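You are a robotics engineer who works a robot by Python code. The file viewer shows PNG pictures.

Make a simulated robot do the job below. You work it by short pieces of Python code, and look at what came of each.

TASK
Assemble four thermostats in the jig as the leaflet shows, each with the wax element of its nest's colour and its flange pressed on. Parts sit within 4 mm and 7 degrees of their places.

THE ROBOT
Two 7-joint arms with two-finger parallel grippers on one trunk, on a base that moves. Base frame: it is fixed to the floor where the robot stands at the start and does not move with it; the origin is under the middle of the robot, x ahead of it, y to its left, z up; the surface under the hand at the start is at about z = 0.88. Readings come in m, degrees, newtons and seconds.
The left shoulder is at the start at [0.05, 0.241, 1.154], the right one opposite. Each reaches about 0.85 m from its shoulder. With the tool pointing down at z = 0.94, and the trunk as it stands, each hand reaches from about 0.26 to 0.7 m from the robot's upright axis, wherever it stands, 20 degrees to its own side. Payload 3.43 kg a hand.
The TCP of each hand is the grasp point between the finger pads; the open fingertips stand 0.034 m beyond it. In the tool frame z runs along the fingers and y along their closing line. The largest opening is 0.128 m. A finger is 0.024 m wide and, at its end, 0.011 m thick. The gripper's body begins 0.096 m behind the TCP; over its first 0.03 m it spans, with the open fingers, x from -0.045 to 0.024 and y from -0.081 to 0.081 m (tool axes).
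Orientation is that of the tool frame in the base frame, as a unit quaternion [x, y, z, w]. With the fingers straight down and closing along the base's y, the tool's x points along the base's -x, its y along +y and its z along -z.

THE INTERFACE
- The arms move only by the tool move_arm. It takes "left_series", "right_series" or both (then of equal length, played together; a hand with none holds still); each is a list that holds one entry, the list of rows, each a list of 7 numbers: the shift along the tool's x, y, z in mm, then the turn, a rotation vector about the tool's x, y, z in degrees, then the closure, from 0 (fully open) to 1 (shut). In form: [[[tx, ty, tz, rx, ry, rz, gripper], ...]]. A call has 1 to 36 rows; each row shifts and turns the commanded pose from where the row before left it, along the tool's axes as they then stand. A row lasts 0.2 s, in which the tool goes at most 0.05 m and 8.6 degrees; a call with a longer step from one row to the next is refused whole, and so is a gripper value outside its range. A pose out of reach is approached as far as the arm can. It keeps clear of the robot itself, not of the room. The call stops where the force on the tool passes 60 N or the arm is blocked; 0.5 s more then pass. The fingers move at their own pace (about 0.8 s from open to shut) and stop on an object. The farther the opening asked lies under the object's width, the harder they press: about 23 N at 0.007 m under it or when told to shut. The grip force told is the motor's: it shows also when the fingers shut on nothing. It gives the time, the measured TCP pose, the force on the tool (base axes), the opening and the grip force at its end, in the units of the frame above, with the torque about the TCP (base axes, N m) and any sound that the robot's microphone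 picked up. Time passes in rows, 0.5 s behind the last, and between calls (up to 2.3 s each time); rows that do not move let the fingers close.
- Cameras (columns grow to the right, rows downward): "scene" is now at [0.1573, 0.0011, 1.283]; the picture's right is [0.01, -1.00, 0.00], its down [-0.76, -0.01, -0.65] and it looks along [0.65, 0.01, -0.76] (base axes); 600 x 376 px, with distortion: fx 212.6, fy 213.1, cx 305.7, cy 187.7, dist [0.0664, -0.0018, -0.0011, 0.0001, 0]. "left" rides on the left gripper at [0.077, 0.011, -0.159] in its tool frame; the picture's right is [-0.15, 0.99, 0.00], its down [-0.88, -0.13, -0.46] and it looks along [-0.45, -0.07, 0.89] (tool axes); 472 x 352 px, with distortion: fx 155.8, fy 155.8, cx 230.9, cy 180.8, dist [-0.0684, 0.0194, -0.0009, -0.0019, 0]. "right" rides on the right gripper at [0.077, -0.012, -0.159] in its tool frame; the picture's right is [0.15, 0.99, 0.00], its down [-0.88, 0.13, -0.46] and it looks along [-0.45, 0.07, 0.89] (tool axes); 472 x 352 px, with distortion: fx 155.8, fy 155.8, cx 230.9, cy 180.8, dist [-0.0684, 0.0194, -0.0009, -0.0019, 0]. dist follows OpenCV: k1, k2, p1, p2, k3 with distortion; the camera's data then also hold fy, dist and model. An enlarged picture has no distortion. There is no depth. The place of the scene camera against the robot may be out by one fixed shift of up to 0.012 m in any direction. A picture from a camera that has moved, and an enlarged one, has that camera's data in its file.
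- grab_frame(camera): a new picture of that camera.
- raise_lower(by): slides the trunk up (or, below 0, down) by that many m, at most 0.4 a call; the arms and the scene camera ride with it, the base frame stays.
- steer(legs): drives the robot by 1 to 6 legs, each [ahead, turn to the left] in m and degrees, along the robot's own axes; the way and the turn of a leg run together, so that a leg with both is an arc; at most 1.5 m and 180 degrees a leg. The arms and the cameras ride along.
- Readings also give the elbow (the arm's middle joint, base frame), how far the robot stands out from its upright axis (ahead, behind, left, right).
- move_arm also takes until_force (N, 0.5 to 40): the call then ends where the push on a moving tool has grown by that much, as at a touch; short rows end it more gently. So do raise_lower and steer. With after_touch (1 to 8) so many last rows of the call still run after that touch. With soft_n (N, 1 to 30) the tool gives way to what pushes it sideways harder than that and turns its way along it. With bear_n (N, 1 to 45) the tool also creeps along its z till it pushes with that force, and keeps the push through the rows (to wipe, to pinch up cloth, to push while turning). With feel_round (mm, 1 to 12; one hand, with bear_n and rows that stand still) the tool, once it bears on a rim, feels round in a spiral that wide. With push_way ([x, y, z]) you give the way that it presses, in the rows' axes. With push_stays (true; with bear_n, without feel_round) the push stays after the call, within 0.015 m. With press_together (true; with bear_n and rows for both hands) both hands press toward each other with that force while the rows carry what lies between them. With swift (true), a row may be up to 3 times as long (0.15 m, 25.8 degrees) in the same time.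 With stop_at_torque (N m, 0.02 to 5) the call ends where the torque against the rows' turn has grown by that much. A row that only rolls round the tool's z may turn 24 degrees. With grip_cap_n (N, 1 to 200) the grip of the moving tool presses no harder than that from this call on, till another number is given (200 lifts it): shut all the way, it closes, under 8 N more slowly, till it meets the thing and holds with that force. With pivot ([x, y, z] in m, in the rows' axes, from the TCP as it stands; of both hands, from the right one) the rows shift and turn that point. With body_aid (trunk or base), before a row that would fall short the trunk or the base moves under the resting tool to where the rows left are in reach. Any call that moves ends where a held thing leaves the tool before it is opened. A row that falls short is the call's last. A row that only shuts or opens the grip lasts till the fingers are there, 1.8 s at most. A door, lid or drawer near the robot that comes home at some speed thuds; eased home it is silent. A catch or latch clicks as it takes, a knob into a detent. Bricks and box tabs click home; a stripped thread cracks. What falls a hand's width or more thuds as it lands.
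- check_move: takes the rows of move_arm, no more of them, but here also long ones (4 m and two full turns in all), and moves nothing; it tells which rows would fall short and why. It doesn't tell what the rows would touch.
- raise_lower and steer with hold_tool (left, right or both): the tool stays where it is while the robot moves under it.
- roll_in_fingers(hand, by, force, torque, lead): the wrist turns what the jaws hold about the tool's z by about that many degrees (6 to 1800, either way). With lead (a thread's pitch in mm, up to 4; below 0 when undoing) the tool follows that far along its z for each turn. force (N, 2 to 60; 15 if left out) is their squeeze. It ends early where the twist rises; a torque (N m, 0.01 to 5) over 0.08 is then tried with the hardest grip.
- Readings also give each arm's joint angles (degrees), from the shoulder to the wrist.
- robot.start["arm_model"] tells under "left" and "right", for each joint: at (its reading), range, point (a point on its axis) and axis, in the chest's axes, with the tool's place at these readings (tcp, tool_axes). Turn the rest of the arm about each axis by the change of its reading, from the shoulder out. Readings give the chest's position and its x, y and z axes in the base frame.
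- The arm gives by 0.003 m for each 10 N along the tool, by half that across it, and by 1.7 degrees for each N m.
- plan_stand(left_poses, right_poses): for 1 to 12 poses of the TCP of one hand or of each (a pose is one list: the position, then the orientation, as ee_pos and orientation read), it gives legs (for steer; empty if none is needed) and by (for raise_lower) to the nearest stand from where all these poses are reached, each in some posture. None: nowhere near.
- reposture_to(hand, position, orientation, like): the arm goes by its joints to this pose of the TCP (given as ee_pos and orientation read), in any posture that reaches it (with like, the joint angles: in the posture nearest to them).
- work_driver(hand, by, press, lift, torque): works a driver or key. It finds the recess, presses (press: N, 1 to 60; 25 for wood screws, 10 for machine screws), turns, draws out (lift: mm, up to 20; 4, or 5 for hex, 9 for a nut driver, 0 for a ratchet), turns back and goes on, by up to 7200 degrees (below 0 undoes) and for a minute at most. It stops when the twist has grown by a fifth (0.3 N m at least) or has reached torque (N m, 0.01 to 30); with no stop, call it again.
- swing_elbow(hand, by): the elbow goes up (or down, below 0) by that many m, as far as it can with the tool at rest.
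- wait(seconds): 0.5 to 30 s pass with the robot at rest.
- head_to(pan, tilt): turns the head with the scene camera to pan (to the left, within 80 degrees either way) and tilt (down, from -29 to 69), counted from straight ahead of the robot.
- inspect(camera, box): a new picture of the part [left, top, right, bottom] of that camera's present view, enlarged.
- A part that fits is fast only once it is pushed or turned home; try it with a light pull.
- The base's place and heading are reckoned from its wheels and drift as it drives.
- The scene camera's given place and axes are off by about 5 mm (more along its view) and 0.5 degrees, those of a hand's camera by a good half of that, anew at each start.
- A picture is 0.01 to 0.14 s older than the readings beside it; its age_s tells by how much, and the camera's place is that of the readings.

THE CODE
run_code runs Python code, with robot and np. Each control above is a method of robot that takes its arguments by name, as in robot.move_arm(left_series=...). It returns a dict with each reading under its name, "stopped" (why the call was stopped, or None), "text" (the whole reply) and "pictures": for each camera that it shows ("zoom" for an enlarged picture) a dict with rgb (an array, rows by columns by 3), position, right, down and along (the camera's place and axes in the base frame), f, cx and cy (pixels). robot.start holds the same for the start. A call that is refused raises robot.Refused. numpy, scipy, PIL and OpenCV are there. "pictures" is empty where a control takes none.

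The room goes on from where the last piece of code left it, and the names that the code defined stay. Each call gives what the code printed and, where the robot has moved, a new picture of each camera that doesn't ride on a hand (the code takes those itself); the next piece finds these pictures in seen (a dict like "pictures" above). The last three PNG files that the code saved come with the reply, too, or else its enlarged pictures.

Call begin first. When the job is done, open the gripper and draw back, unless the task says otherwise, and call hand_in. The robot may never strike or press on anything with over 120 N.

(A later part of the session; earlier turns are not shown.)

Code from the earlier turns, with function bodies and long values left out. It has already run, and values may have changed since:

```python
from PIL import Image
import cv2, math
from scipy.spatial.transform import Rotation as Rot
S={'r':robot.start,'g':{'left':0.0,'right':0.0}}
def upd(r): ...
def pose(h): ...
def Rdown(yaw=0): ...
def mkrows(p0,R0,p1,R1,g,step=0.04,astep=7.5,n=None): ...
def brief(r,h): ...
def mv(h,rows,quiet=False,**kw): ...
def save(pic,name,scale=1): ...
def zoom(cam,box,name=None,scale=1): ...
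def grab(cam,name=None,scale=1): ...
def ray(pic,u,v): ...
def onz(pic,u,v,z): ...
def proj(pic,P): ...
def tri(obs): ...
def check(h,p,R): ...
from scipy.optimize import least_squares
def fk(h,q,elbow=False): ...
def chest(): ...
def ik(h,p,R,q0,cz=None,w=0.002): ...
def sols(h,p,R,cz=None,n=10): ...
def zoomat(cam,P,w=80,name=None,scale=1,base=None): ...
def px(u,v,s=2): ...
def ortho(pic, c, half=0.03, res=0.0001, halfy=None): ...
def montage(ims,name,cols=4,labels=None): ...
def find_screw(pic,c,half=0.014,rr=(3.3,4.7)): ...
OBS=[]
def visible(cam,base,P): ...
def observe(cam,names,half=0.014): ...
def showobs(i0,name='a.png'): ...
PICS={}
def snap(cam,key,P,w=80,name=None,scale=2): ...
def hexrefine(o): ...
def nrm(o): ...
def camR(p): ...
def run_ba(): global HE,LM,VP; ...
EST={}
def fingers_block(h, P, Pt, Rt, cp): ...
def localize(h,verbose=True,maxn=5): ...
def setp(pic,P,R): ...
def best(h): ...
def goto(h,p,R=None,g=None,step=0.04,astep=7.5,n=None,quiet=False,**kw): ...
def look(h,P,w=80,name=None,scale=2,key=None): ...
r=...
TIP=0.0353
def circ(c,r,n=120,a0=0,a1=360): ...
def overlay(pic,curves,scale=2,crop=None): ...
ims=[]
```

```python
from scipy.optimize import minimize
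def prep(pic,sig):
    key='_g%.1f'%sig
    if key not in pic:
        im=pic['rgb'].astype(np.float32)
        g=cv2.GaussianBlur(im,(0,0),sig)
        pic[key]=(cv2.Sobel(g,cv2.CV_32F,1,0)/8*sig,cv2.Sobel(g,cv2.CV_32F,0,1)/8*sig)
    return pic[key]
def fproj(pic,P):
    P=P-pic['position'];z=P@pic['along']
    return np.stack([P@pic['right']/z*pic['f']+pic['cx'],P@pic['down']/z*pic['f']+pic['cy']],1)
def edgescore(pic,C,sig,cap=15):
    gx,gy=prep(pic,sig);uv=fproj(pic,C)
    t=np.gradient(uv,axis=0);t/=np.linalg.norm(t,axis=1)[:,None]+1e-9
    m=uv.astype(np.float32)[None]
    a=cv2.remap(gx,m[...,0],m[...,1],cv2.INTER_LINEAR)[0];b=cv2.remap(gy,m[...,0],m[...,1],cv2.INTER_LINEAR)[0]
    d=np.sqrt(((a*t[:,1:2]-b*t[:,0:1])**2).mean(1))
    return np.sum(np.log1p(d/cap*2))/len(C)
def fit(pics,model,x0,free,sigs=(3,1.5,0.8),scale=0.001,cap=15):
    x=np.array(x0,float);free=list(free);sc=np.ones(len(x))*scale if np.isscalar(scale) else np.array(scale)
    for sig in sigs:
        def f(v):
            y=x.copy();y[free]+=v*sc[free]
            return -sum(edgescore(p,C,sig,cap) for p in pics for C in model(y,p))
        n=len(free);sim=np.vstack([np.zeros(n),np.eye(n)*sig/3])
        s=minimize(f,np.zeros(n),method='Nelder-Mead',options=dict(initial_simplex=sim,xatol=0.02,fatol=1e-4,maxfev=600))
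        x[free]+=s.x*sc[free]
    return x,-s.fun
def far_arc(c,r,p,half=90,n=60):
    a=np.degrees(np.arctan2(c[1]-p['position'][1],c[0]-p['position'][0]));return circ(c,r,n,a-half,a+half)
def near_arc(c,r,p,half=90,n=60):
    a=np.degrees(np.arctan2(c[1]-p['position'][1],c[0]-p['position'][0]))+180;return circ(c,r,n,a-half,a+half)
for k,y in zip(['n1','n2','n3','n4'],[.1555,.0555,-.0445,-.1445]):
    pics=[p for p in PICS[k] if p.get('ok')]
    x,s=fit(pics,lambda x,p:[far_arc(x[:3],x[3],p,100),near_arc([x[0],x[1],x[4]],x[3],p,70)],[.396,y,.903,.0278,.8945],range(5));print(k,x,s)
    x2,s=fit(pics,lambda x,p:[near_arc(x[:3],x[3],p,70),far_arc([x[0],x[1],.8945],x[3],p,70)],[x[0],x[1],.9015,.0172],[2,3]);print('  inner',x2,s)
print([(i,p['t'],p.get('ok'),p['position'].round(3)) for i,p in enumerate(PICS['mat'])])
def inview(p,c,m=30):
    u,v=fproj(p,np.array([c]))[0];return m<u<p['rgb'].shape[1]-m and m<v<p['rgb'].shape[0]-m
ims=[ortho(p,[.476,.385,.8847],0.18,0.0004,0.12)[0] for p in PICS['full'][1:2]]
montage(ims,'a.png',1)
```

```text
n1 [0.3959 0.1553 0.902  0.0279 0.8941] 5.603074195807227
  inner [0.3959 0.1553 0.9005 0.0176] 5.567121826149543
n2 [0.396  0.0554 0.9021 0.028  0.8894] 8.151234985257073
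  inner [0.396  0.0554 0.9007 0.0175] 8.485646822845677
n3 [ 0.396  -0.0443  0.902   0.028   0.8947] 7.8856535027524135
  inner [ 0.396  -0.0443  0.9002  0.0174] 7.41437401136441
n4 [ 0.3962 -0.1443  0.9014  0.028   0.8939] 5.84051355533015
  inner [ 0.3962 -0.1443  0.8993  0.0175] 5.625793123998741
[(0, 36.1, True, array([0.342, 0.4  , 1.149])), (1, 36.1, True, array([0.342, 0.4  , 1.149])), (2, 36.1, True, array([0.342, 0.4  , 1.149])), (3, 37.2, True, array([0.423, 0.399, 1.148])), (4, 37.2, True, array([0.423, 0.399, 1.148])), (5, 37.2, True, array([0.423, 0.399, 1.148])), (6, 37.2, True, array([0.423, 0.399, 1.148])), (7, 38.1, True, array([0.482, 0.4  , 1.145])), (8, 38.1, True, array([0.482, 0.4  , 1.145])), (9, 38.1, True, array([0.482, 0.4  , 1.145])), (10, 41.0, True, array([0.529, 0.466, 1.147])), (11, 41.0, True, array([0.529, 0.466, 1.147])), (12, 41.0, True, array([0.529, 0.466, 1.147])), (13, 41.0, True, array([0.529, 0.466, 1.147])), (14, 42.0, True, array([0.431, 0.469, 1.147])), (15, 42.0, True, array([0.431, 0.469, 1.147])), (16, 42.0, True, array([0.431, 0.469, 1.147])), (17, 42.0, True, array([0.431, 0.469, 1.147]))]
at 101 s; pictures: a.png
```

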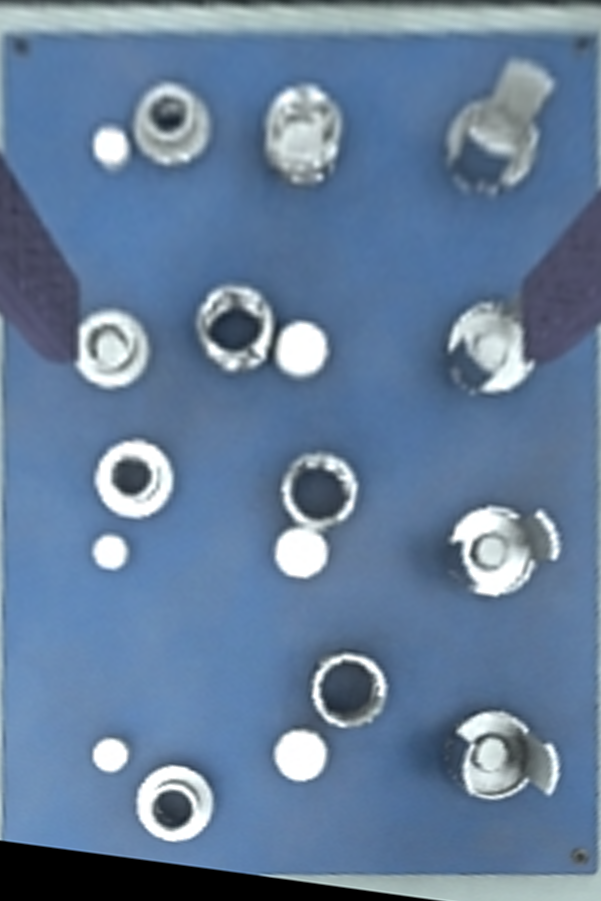

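```python
NEST=[np.array([.396,y,.902]) for y in [.1553,.0554,-.0444,-.1443]];ZP=0.8943;ZM=0.8845
PART=dict(f1=[.354,.309,.895],f2=[.435,.309,.895],f3=[.516,.309,.895],f4=[.597,.309,.895],
 s1=[.381,.366,.895],s2=[.46,.378,.895],s3=[.524,.411,.895],s4=[.597,.385,.895],
 d1=[.335,.435,.89],d2=[.464,.451,.89],d3=[.516,.461,.89],d4=[.603,.437,.89])
goto('left',[0.40,0.20,0.99],Rdown(0),g=0.3,quiet=True)
ims=[]
for p,yaw in [([0.354,0.309,0.975],0),([0.42,0.34,0.975],0),([0.40,0.36,0.975],-90)]:
    goto('left',p,Rdown(yaw),g=0.0)
    localize('left')
    for k in ['f1','f2','s1','d1']:
        z=look('left',PART[k],80,key=k)
        if k in('f1','s1'): ims.append(z['rgb'])
montage(ims,'a.png',2)
```

```text
left t 103.8 pos [0.3548 0.3094 0.9739] ypr [ 0.1  0.  -0.2] F [0.2, -0.5, 0.7] T [0.03, 0.05, -0.02] open 0.1277 grip 0.0 stopped: None
   >> left joints allow a turn about the tool's z of: [220.0, -120.0]
loc left [0.3533 0.3091 0.9742] ypr [ 0.04 -0.07 -0.34] ['L1', 'J1', 'J2', 'L2'] corr [-1.5 -0.3  0.3  2.  -1.2  1.3] maxres 1.4
left t 104.6 pos [0.4203 0.3396 0.9738] ypr [0.1 0.6 0.1] F [-0.5, -0.5, 0.4] T [-0.01, 0.0, -0.01] open 0.1277 grip 0.1 stopped: None
   >> left joints allow a turn about the tool's z of: [210.0, -130.0]
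loc left [0.4207 0.3396 0.9749] ypr [0.03 0.51 0.2 ] ['J2', 'L1', 'J1', 'L2'] corr [ 0.4  0.   1.1 -1.4 -1.2  1.5] maxres 0.5
left t 107.5 pos [0.3996 0.3616 0.9757] ypr [-90.    0.    0.2] F [0.2, 0.1, 0.1] T [0.04, -0.02, -0.01] open 0.1277 grip 0.0 stopped: None
   >> left joints allow a turn about the tool's z of: [120.0, -220.0]
loc left [0.4003 0.3605 0.9756] ypr [-89.73   0.03  -0.01] ['L1', 'L2', 'L3', 'L4'] corr [ 0.7 -1.1 -0.1  2.9  0.5 -4.8] maxres 1.4
at 107 s; pictures: scene, a.png
```

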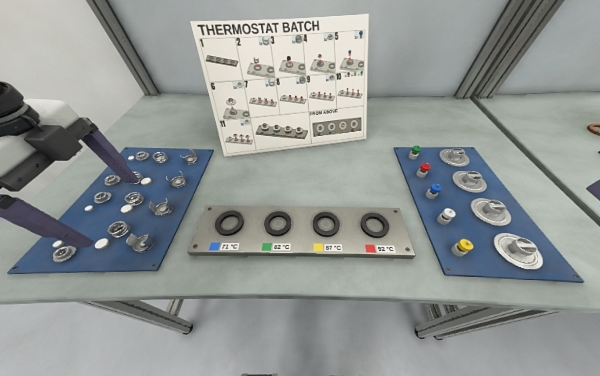

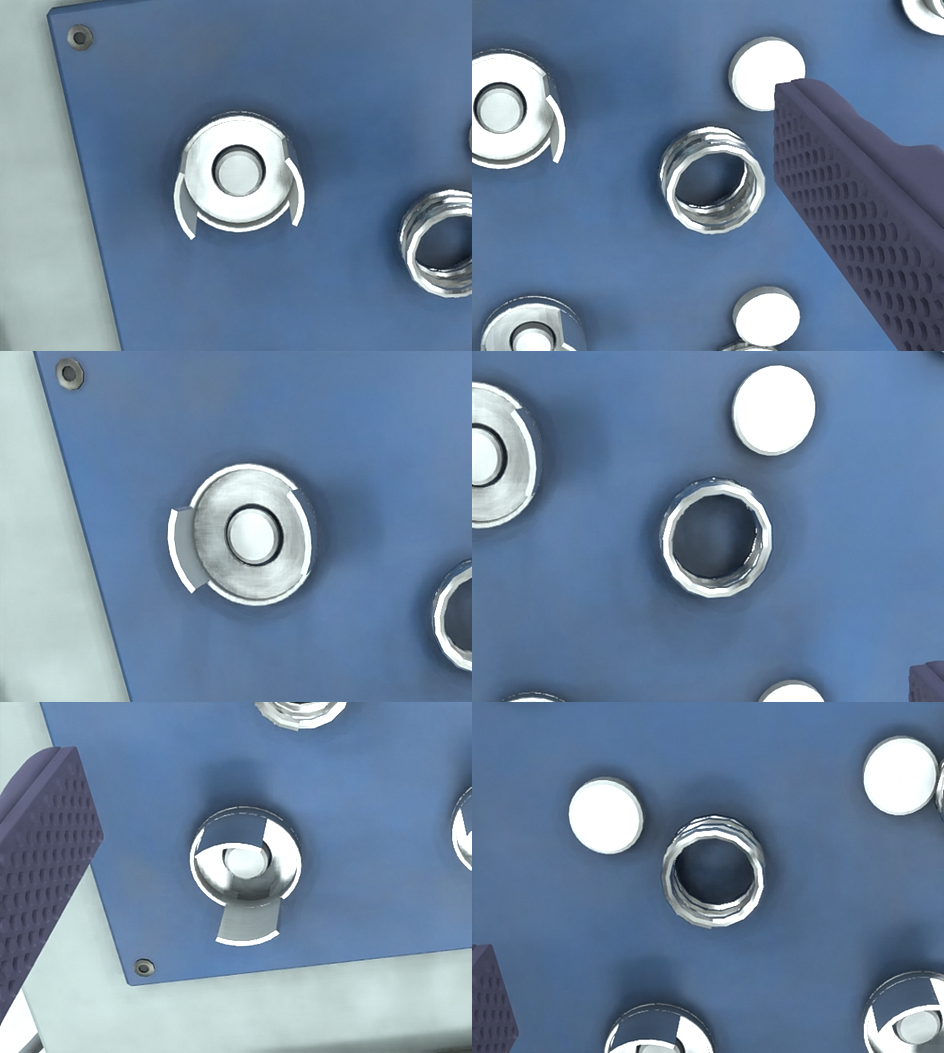

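```python
SC0=VP[('scene',83.7)]
_o=[o for o in OBS if o['cam']=='scene'][0]['pic']
SCD=(SC0[0]-_o['position'],camR(_o).inv()*SC0[1])
def loc_scene(names=('J1','J2','J3','J4','L1','R1','L3','R3'),verbose=True):
    base=grab('scene');P0=base['position']+SCD[0];R0=camR(base)*SCD[1];b2=setp(base,P0,R0);obs=[]
    for n in names:
        u,v=proj(b2,LM[n])[0]
        if not(10<u<590 and 10<v<366): continue
        z=setp(zoomat('scene',LM[n],100,None,1,b2),P0,R0)
        Q,s,im=find_screw(z,LM[n],0.0105)
        if s>0.9: obs.append((n,nrm(dict(pic=z,Q=Q,im=im))))
    def f(v):
        P=P0+v[:3]*1e-3;R=R0*Rot.from_rotvec(v[3:]*1e-3);res=[v/np.array([1,1,1,2,2,2])]
        for n,m in obs:
            X=R.inv().apply(LM[n]-P);res.append((X[:2]/X[2]-m)*X[2]/(0.15e-3*np.linalg.norm(X)/0.4))
        return np.concatenate(res)
    s=least_squares(f,np.zeros(6),loss='soft_l1',f_scale=2);v=s.x
    EST['scene']=dict(t=S['r']['t'],cP=P0+v[:3]*1e-3,cR=R0*Rot.from_rotvec(v[3:]*1e-3))
    EST['scene']['base']=setp(base,EST['scene']['cP'],EST['scene']['cR'])
    if verbose: print('scene',EST['scene']['cP'],[n for n,_ in obs],v.round(1),np.abs(s.fun[6:]).max().round(1) if obs else None)
def slook(P,w=100,name=None,scale=2,key=None):
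    if 'scene' not in EST or EST['scene']['t']!=S['r']['t']: loc_scene()
    e=EST['scene'];z=setp(zoomat('scene',P,w,name,scale,e['base']),e['cP'],e['cR']);z['t']=e['t'];z['cam']='scene'
    if key: PICS.setdefault(key,[]).append(z)
    return z
for k in ['f1','s1','d1','f2']: slook(PART[k],key=k)
def grid(im,res=0.0001,step=0.005):
    im=im.copy();n=im.shape[0]//2;m=im.shape[1]//2;s=int(round(step/res))
    for k in range(-20,21):
        for l in range(-20,21):
            i,j=n+k*s,m+l*s
            if 0<=i<im.shape[0] and 0<=j<im.shape[1]: cv2.circle(im,(j,i),2 if k==0 and l==0 else 1,(255,0,0),-1)
    return im
ims=[]
for zz in [0.891,0.912]:
    for p in PICS['f1']: ims.append(grid(ortho(p,[.354,.309,zz],0.022,0.000125)[0],0.000125))
montage(ims,'a.png',4)
```

```text
scene [ 0.1661 -0.0048  1.2851] ['J1', 'J2', 'J3', 'J4', 'L1', 'R1', 'L3', 'R3'] [-0.  -0.2 -0.   0.  -0.3  0. ] 0.5
at 107 s; pictures: a.png
```

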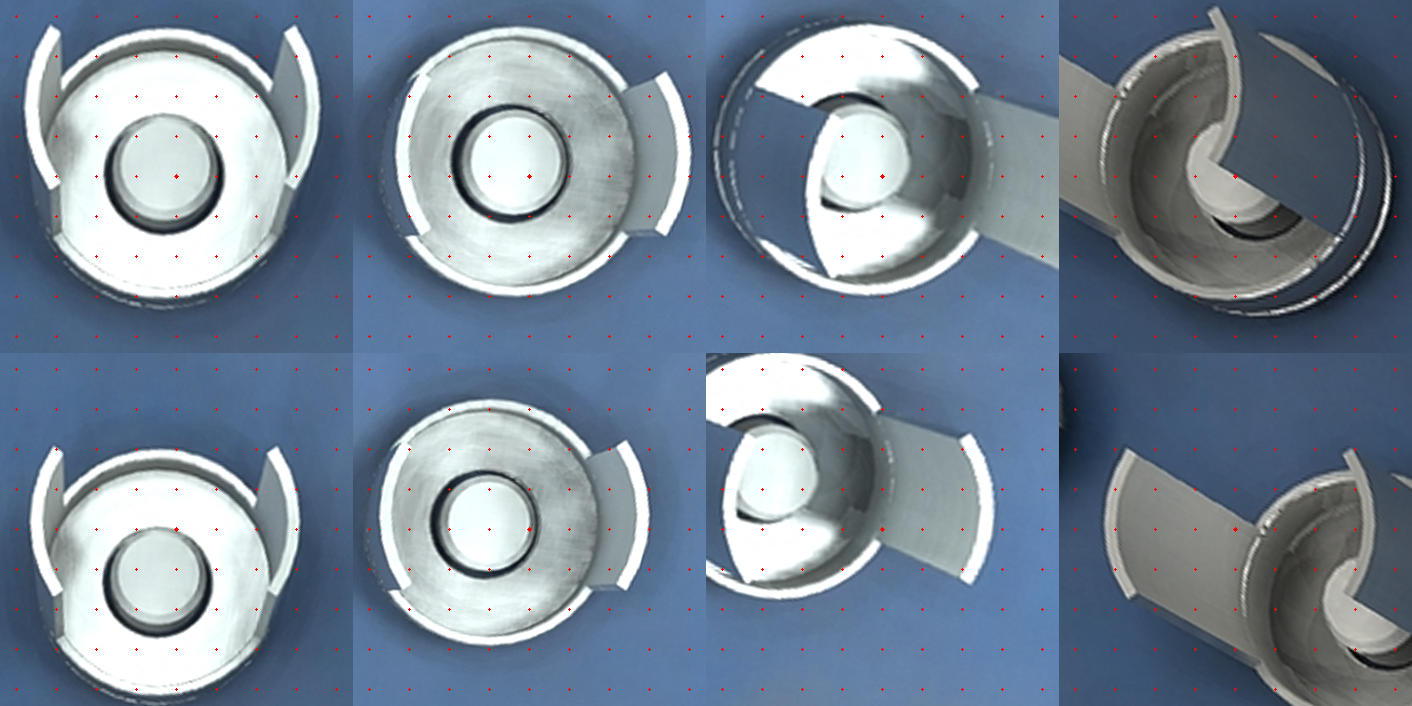

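```python
def radial(c,r0,r1,a,n=6):
    a=np.radians(a);r=np.linspace(r0,r1,n);return np.stack([c[0]+r*np.cos(a),c[1]+r*np.sin(a),np.full(n,c[2])],1)
def vert(c,r,a,z0,z1,n=20):
    a=np.radians(a);z=np.linspace(z0,z1,n);return np.stack([np.full(n,c[0]+r*np.cos(a)),np.full(n,c[1]+r*np.sin(a)),z],1)
def frame_model(x,p=None):
    cx,cy,z0,yaw,hr,ht,ro,ri,ha=x   # yaw 0: legs at +-y
    out=[]
    for s in (90,270):
        a=s+yaw
        out+= [circ([cx,cy,z0+ht],ro,30,a-ha,a+ha),circ([cx,cy,z0+ht],ri,30,a-ha,a+ha),
               radial([cx,cy,z0+ht],ri,ro,a-ha),radial([cx,cy,z0+ht],ri,ro,a+ha),
               circ([cx,cy,z0+hr],ro,40,a+ha,a+180-ha),circ([cx,cy,z0+hr],ri,40,a+ha,a+180-ha)]
    return out
FS=[.001,.001,.001,3,.001,.001,.0005,.0005,3]
x,s=fit(PICS['f1'],frame_model,[.3559,.3106,ZM,0,.0065,.028,.0168,.0154,34],[0,1,3,4,5],sigs=(1.2,),scale=FS)
x,s=fit(PICS['f1'],frame_model,x,[0,1,3,4,5,6,7,8],sigs=(0.7,),scale=FS);print(x,s);FX=x.copy()
montage([overlay(p,frame_model(x),3,([x[0],x[1],.898],230)) for p in PICS['f1']],'a.png',2)
ims=[]
for zz in [0.8865,0.905]:
    for p in PICS['s1']: ims.append(grid(ortho(p,[.382,.367,zz],0.022,0.000125)[0],0.000125))
montage(ims,'b.png',4)
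ims=[]
for zz in [0.887,0.895]:
    for p in PICS['d1']: ims.append(grid(ortho(p,[.336,.436,zz],0.022,0.000125)[0],0.000125))
montage(ims,'c.png',4)
```

```text
[ 0.3559  0.3105  0.8845 -0.0091  0.0057  0.025   0.0169  0.0156 33.8874] 64.45007056970401
at 107 s; pictures: a.png, b.png, c.png
```

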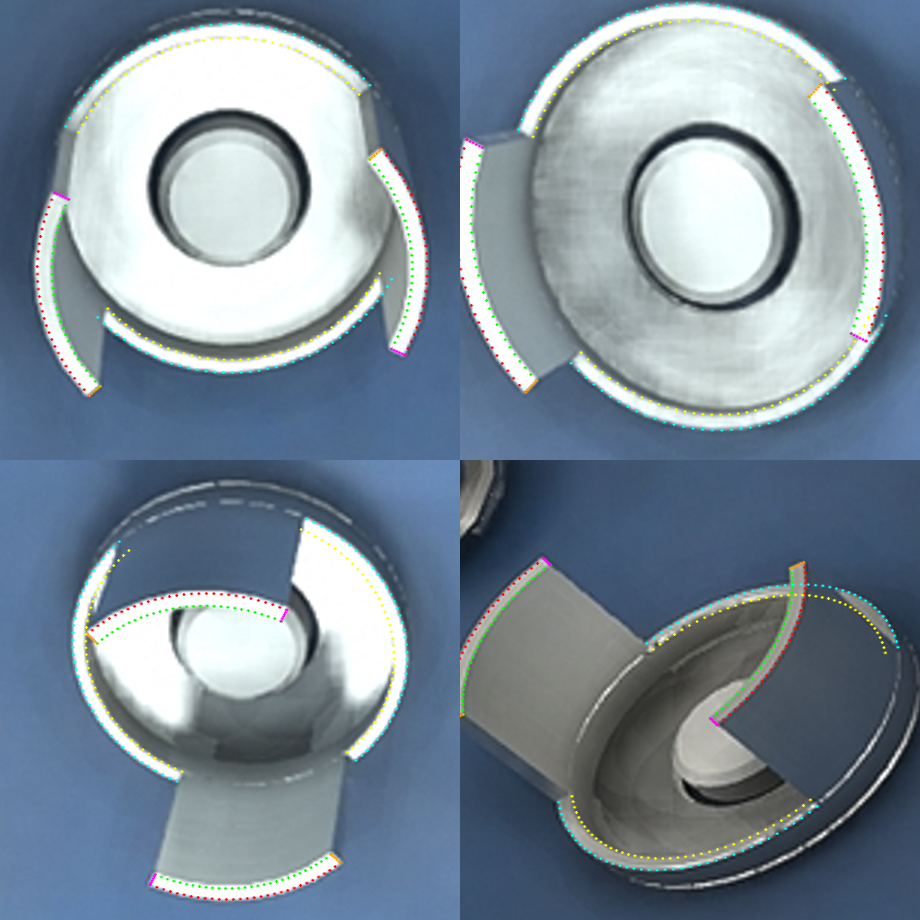

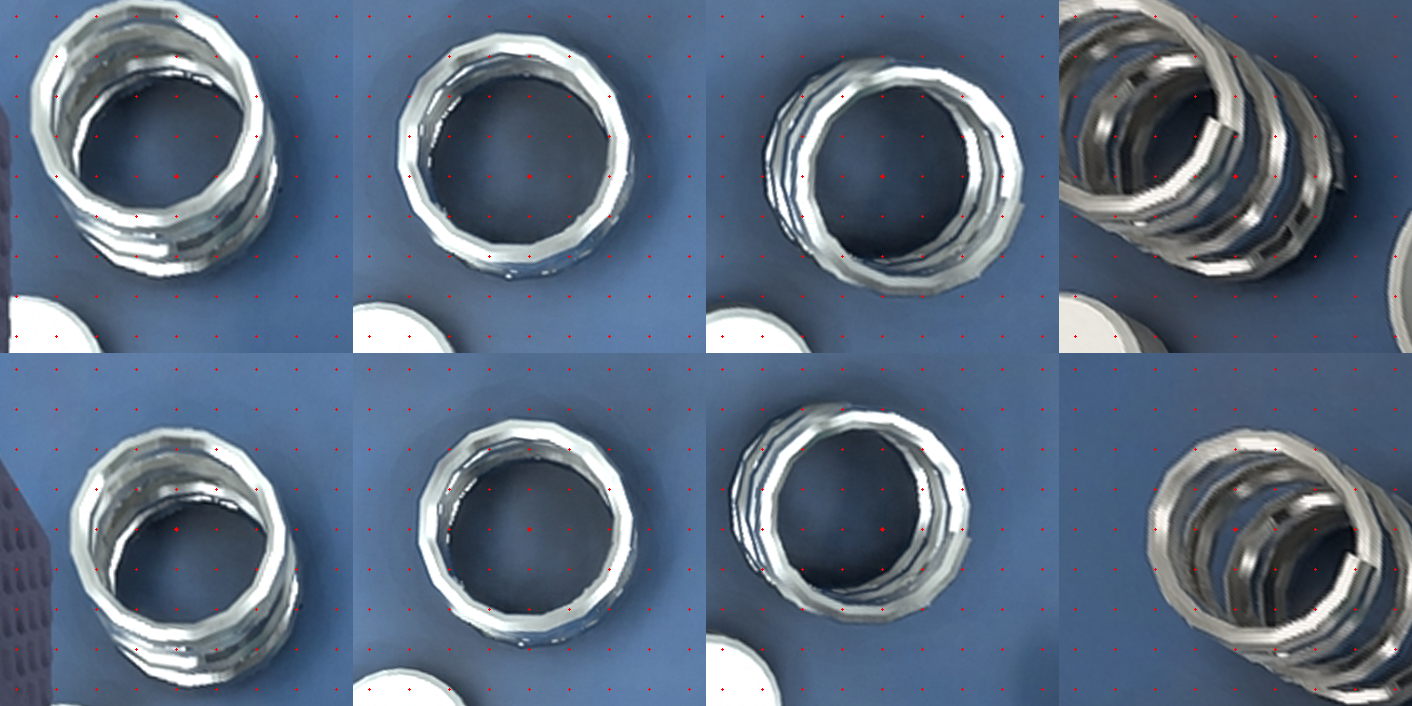

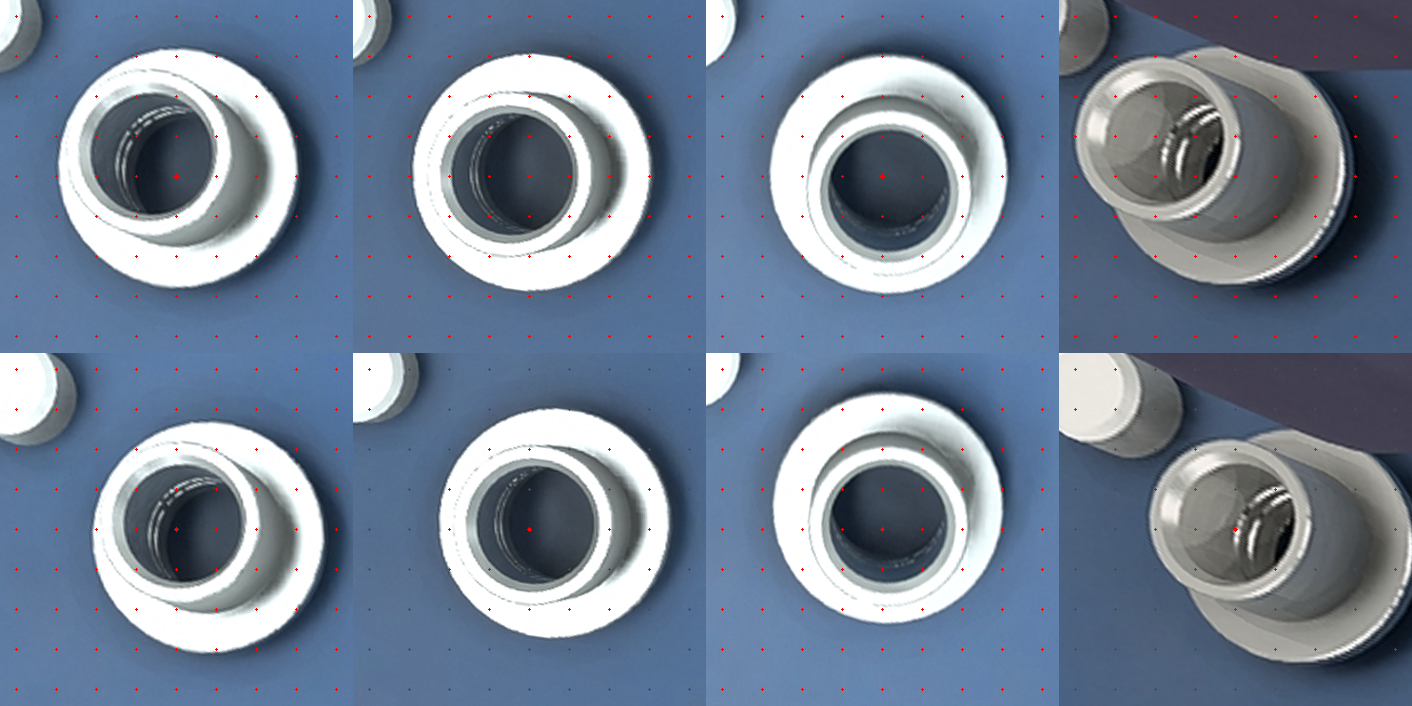

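```python
def disc_model(x,p):
    cx,cy,z0,hp,rp,hc,rc=x
    return [near_arc([cx,cy,z0+hp],rp,p,110),far_arc([cx,cy,z0+hp],rp,p,50),circ([cx,cy,z0+hc],rc,80)]
x,s=fit(PICS['d1'][:3],lambda x,p:disc_model(x,p)[:2],[.3365,.4355,ZM,.003,.0147,.0125,.010],[0,1,3,4],sigs=(1.5,.8));print(x,s)
x,s=fit([PICS['d1'][i] for i in (0,3)],lambda x,p:[far_arc([x[0],x[1],x[2]+x[5]],x[6],p,90)],x,[5,6],sigs=(1.2,.7));print(x,s);DX=x.copy()
montage([overlay(p,disc_model(x,p)+[circ([x[0],x[1],ZM+x[5]-.0012],.0076,50)],3,([x[0],x[1],.891],230)) for p in PICS['d1']],'a.png',2)
def spring_model(x,p):
    cx,cy,z0,h,ro,ri=x
    return [far_arc([cx,cy,z0+h],ro,p,100),near_arc([cx,cy,z0+h],ri,p,100),near_arc([cx,cy,z0+.001],ro,p,80)]
x,s=fit(PICS['s1'],spring_model,[.3825,.3675,ZM,.018,.0133,.0107],[0,1,3,4,5],sigs=(2,1));print(x,s);SX=x.copy()
montage([overlay(p,spring_model(x,p),3,([x[0],x[1],.894],230)) for p in PICS['s1']],'b.png',2)
z=zoom('scene',[236,30,290,80]);save(z,'c.png',2.5)
```

```text
[0.3367 0.4352 0.8845 0.0039 0.0147 0.0125 0.01  ] 11.475807835002938
[0.3367 0.4352 0.8845 0.0039 0.0147 0.0118 0.0101] 2.3096863511482866
[0.3832 0.368  0.8845 0.0167 0.0134 0.0114] 17.012064515603193
at 107 s; pictures: a.png, b.png, c.png
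```

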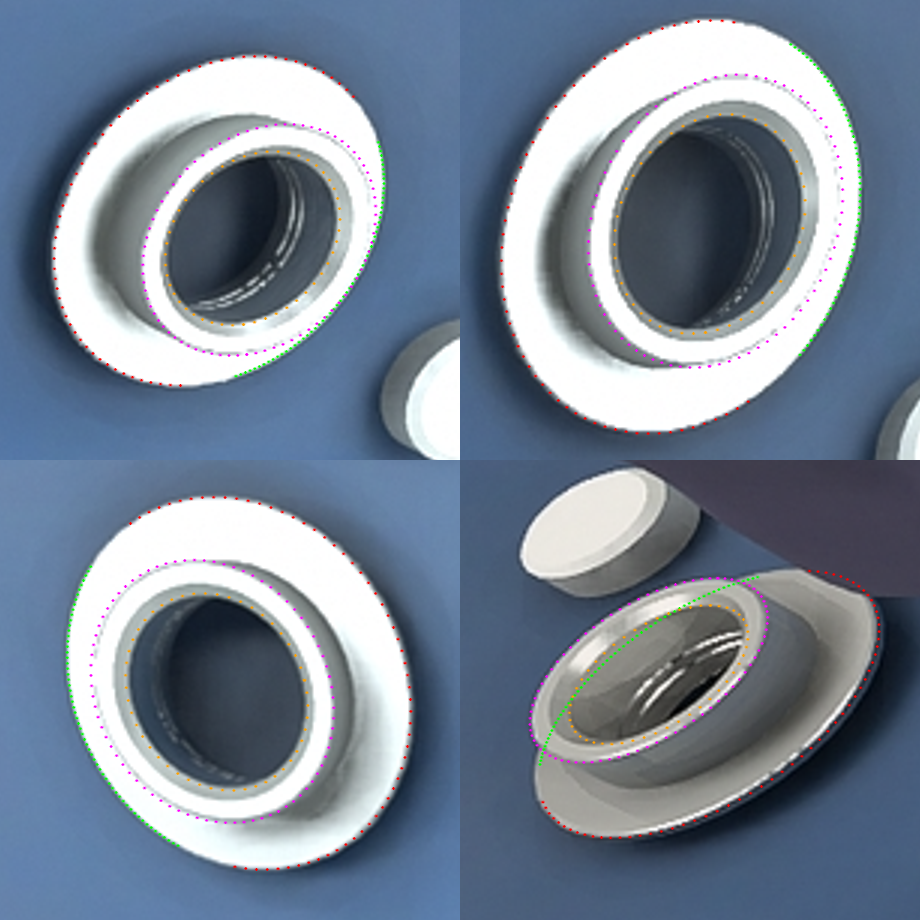

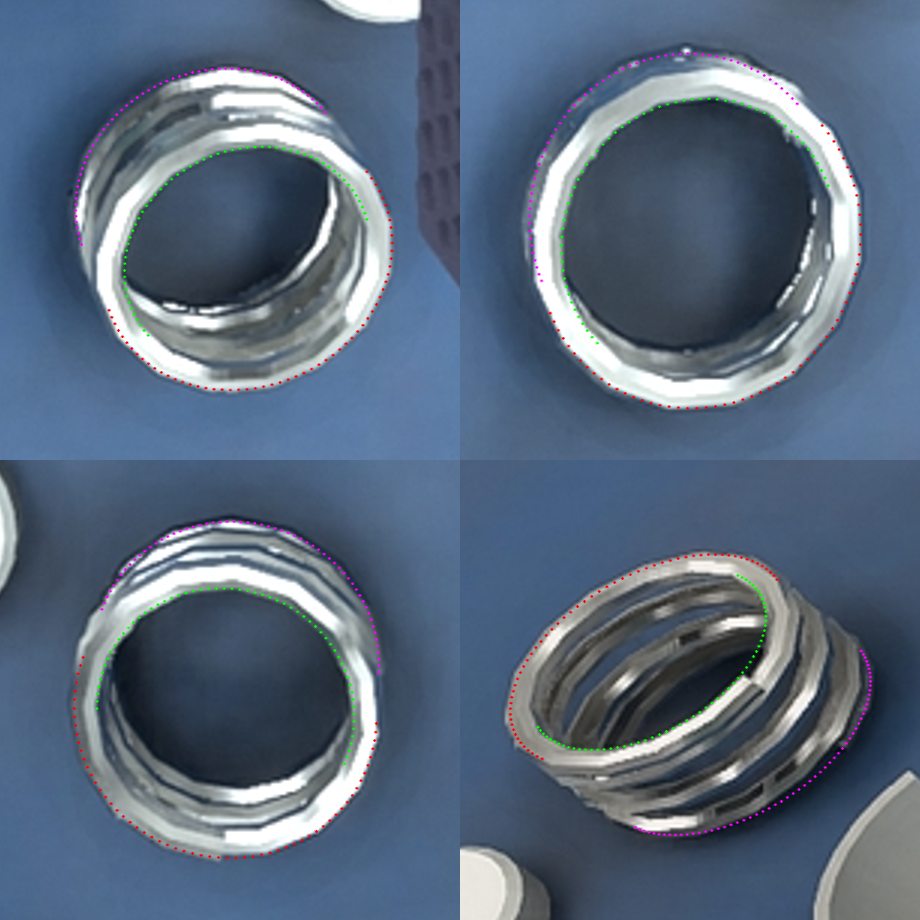

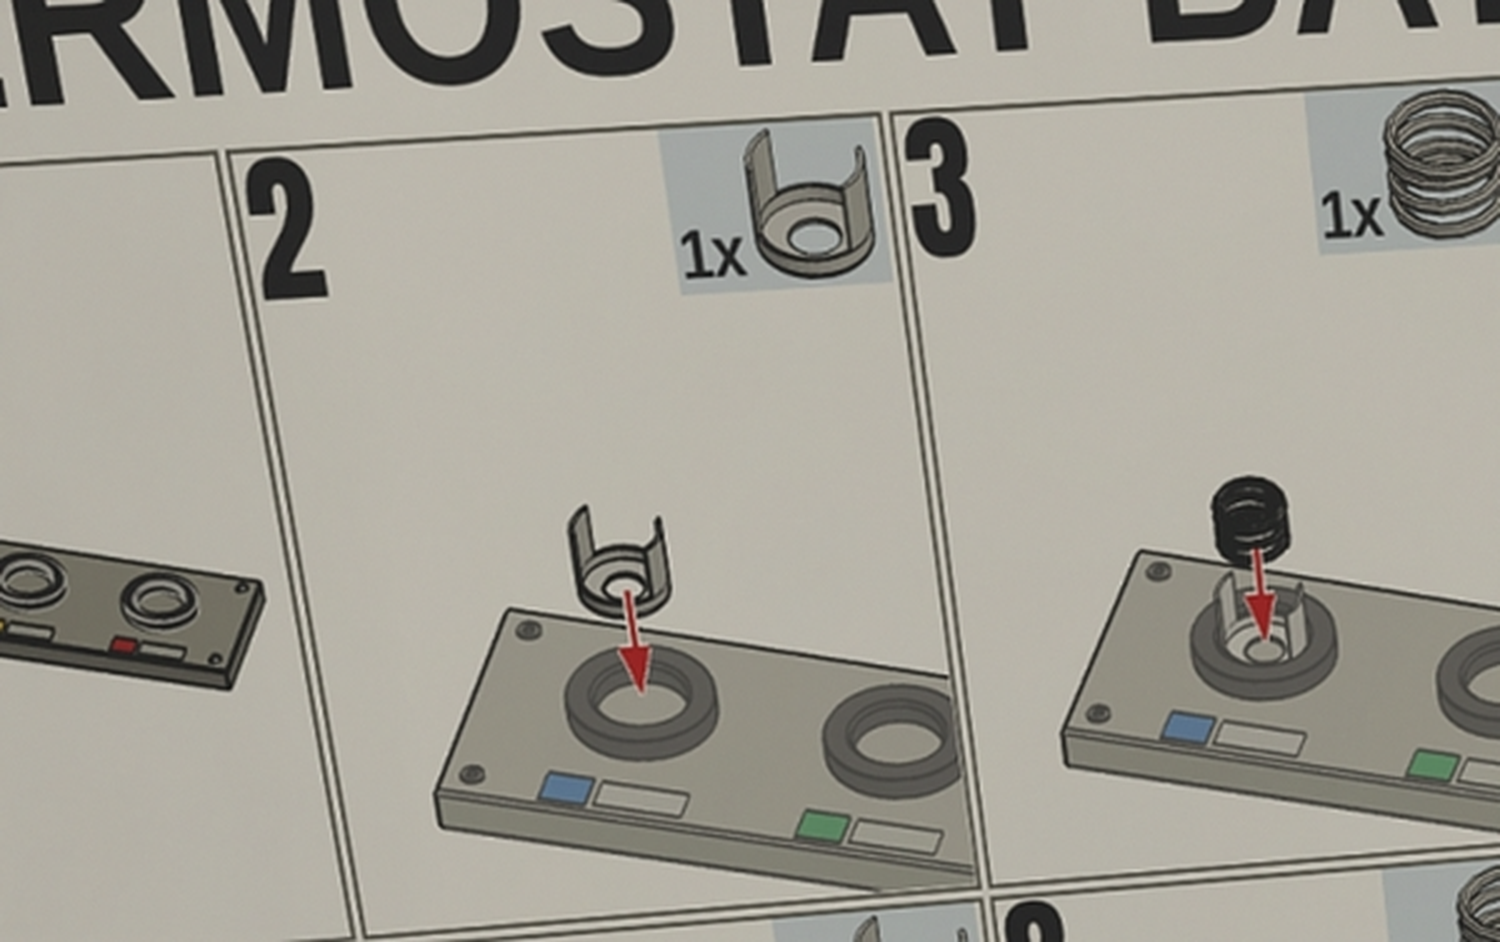

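```python
def G(w): return float(np.clip(1-w/0.128,0,1))
def perr(h,p,R):
    P,Rt=best(h);return (np.array(p)-P)*1000,np.degrees((R*Rt.inv()).as_rotvec())
def tiperr(h,p,R,d=TIP):
    P,Rt=best(h);return (np.array(p)+R.apply([0,0,d])-P-Rt.apply([0,0,d]))*1000
def servo(h,p,R,g=None,tol=0.35,it=3,verbose=True,**kw):
    r=goto(h,p,R,g,quiet=True,**kw)
    if r['stopped'] or 'out of reach' in r['text']: brief(r,h)
    localize(h,False)
    for k in range(it):
        e=tiperr(h,p,R);a=perr(h,p,R)[1]
        if verbose: print('  servo err',e.round(2),a.round(2))
        if r['stopped'] or (np.linalg.norm(e[:2])<tol and abs(e[2])<0.8 and np.abs(a).max()<0.5): break
        r=goto(h,p,R,g,quiet=True,n=2,**kw)
        if r['stopped']: brief(r,h)
        localize(h,False)
    else:
        if verbose: print('  servo err',tiperr(h,p,R).round(2),perr(h,p,R)[1].round(2))
    return r
c=FX[:2]
servo('left',[c[0],c[1],0.96],Rdown(0),G(0.05))
r=servo('left',[c[0],c[1],ZM+0.011+TIP],Rdown(0),G(0.05),until_force=3)
brief(r,'left')
z=look('left',[c[0],c[1],0.9],80)
Image.fromarray(overlay(z,frame_model(FX))).save('a.png')
```

```text
servo err [ 0.32 -0.4   0.47] [-0.25  0.47 -0.06]
  servo err [-0.51 -0.49 -0.28] [-0.13 -0.12  0.04]
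  servo err [0.28 0.01 0.96] [ 0.33 -0.07  0.08]
  servo err [ 0.25  0.29 -1.08] [-0.09 -0.11  0.07]
  servo err [ 0.96 -0.46 -1.06] [-0.15 -0.14  0.12]
  servo err [-0.47  0.29  0.65] [-0.18 -0.17  0.12]
  servo err [-0.42  0.21  1.05] [0.3  0.48 0.07]
  servo err [ 0.27 -0.17 -0.05] [-0.21 -0.13 -0.23]
left t 116.5 pos [0.3559 0.3111 0.9305] ypr [0.2 0.1 0.2] F [-0.8, -1.1, -0.2] T [0.0, 0.02, 0.0] open 0.0503 grip 0.1 stopped: None
   >> left joints allow a turn about the tool's z of: [220.0, -120.0]
at 117 s; pictures: scene, a.png
```

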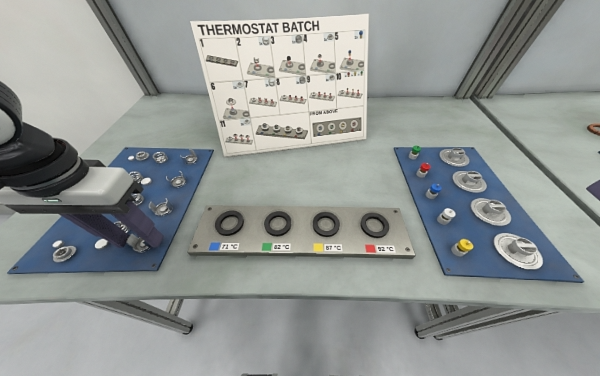

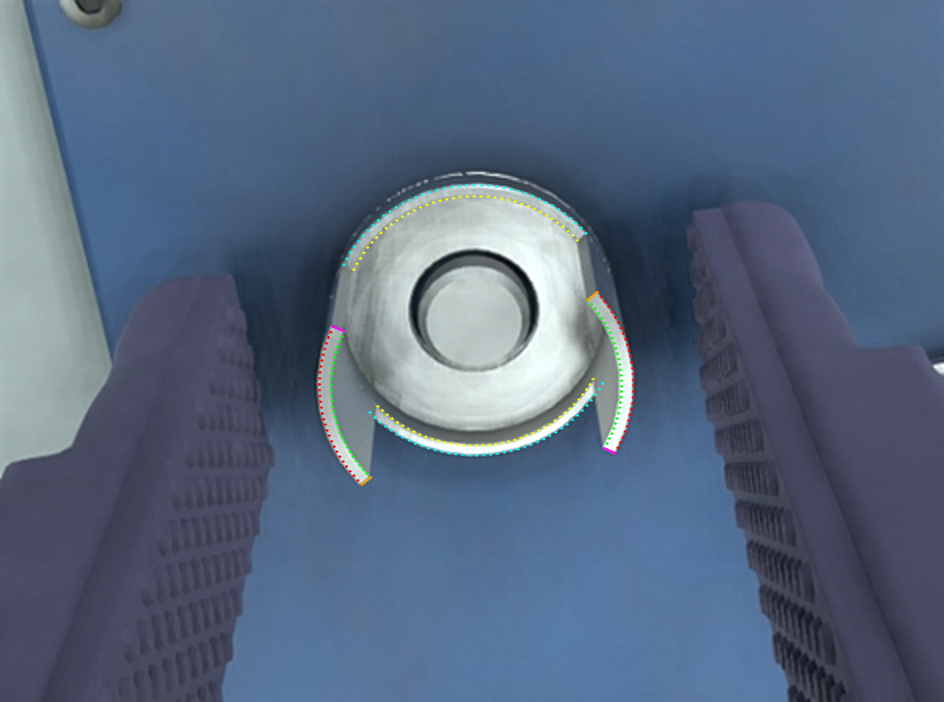

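```python
r=mv('left',[[0,0,0,0,0,0,1.0]],grip_cap_n=12)
r=mv('left',[[0,0,0,0,0,0,1.0]]*3)
localize('left');PG=best('left')
z=look('left',[c[0],c[1],0.9],80)
Image.fromarray(overlay(z,frame_model(FX))).save('a.png')
r=mv('left',[[0,0,-2,0,0,0,1.0]]*4+[[0,0,-8,0,0,0,1.0]]*5)
localize('left')
P,R=best('left')
z=look('left',P+[0,0,-0.03],80,'b.png')
```

```text
left t 117.9 pos [0.3559 0.3111 0.9305] ypr [0.2 0.1 0.2] F [0.1, -0.6, 0.4] T [-0.02, 0.03, 0.02] open 0.0326 grip 11.2 stopped: None
   >> left joints allow a turn about the tool's z of: [220.0, -120.0]
left t 118.6 pos [0.356  0.3111 0.9305] ypr [0.2 0.1 0.2] F [-0.7, -0.4, 0.7] T [-0.02, -0.02, -0.01] open 0.0328 grip 11.4 stopped: None
   >> left joints allow a turn about the tool's z of: [220.0, -120.0]
loc left [0.3558 0.3106 0.9309] ypr [0.23 0.12 0.2 ] ['L1', 'J1', 'L2'] corr [-0.2 -0.5  0.4  0.5  0.1  0. ] maxres 0.5
left t 120.8 pos [0.3552 0.3103 0.98  ] ypr [0.2 0.1 0.2] F [-0.1, -0.2, 0.0] T [0.0, 0.0, 0.0] open 0.0328 grip 11.2 stopped: None
   >> left joints allow a turn about the tool's z of: [220.0, -120.0]
loc left [0.355  0.3097 0.9797] ypr [0.25 0.03 0.19] ['L1', 'J1', 'L2'] corr [-0.2 -0.6 -0.3  0.7 -1.5 -0.4] maxres 0.4
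at 121 s; pictures: scene, a.png, b.png
```

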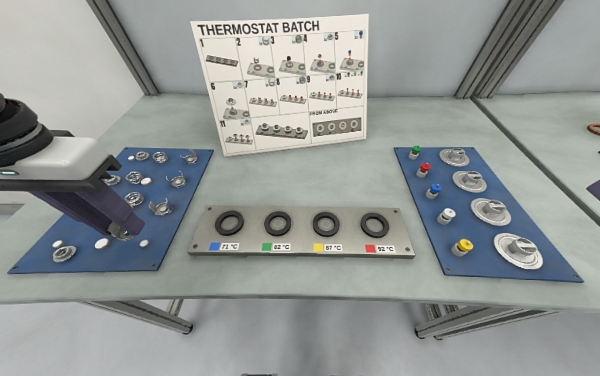

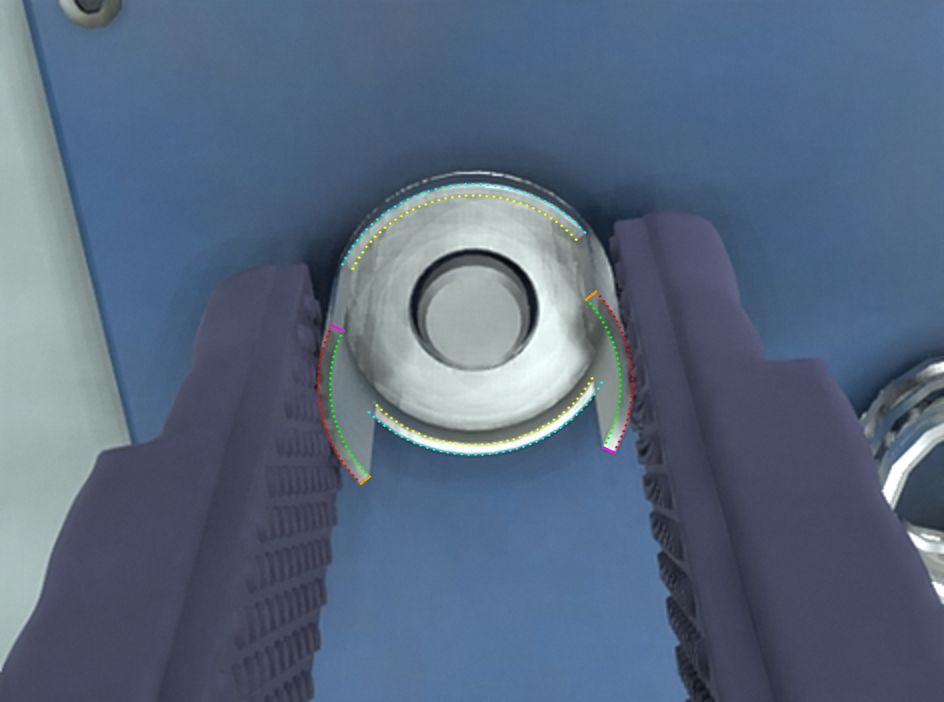

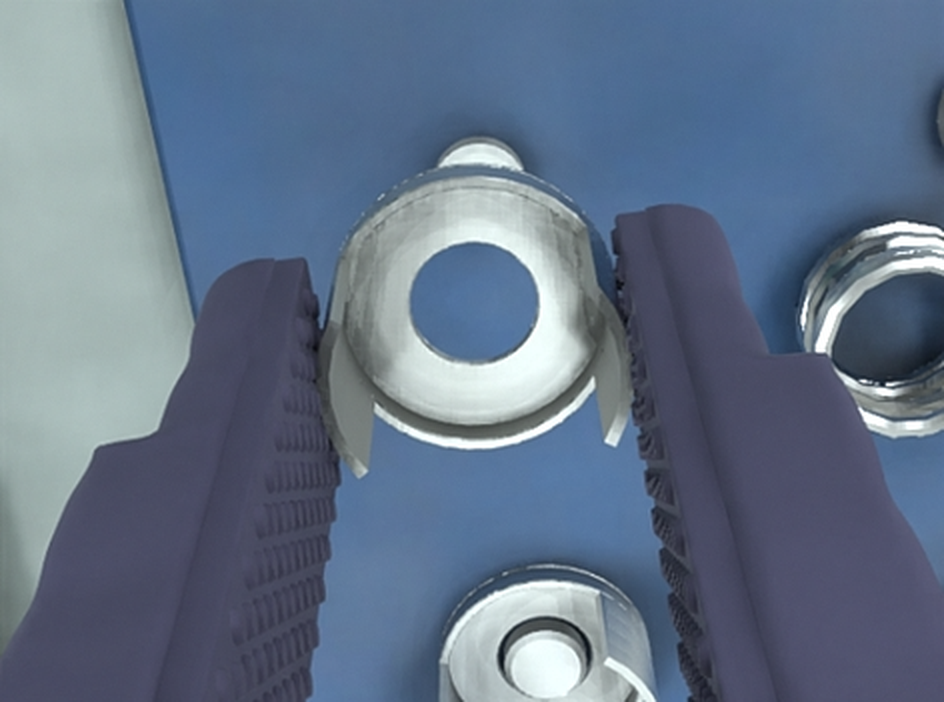

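```python
HELD={}
def Rz(a): return Rot.from_euler('z',a,degrees=True)
def sethold(h,Pp,yaw,PG):
    HELD[h]=(PG[1].inv().apply(np.array(Pp)-PG[0]),PG[1].inv()*Rz(yaw))
def partpose(h):
    P,R=best(h);return P+R.apply(HELD[h][0]),R*HELD[h][1]
def toolfor(h,Pp,yaw):
    R=Rz(yaw)*HELD[h][1].inv();return np.array(Pp)-R.apply(HELD[h][0]),R
def carry(h,Pp,yaw,**kw):
    P,R=toolfor(h,Pp,yaw);return goto(h,P,R,**kw)
def perr_part(h,Pp,yaw):
    P,R=partpose(h);return (np.array(Pp)-P)*1000,np.degrees((Rz(yaw)*R.inv()).as_rotvec())
def servo_part(h,Pp,yaw,tol=0.3,it=6,ztol=1.2,**kw):
    r=carry(h,Pp,yaw,quiet=True,**kw)
    if r['stopped'] or 'out of reach' in r['text']: brief(r,h)
    for k in range(it+1):
        localize(h,False);e,a=perr_part(h,Pp,yaw);print('  part err',e.round(2),a.round(2))
        if r['stopped'] or k==it or (np.linalg.norm(e[:2])<tol and abs(e[2])<ztol and np.abs(a).max()<0.6): break
        P,R=partpose(h);gn=0.6 if np.linalg.norm(e)<2 else 1
        Rn=Rot.from_rotvec(np.radians(a)*gn)*R;Rt=Rn*HELD[h][1].inv()
        r=goto(h,P+e*gn/1000-Rt.apply(HELD[h][0]),Rt,quiet=True,n=2,**kw)
        if r['stopped']: brief(r,h)
    return r
def tform(curves,P,R): return [R.apply(C)+P for C in curves]
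FM0=lambda: frame_model([0,0,0,0]+list(FX[4:]))
sethold('left',[FX[0],FX[1],ZM],FX[3],PG)
N=NEST[0]
carry('left',[N[0],N[1],0.935],0)
servo_part('left',[N[0],N[1],0.9055],0,until_force=3)
z=look('left',N,80)
Image.fromarray(overlay(z,tform(FM0(),*partpose('left'))+[circ(N,.028,150),circ(N,.019,100)])).save('a.png')
z=slook(N+[0,0,.01],100)
Image.fromarray(overlay(z,tform(FM0(),*partpose('left'))+[circ(N,.028,150),circ(N,.019,100)])).save('b.png')
```

```text
left t 122.2 pos [0.3965 0.1561 0.98  ] ypr [0.2 0.1 0.1] F [1.1, -0.3, 0.4] T [-0.02, 0.03, 0.0] open 0.0328 grip 10.4 stopped: None
   >> left joints allow a turn about the tool's z of: [240.0, -120.0]
  part err [-1.    1.5   0.31] [ 0.02  0.03 -0.01]
  part err [ 0.06  0.05 -0.26] [ 0.01  0.08 -0.03]
scene [ 0.1663 -0.0047  1.2877] ['J1', 'J3', 'J4', 'L1', 'R1', 'R3'] [ 0.1 -0.1 -0.  -0.3  0.  -0.1] 0.3
at 124 s; pictures: scene, a.png, b.png
```

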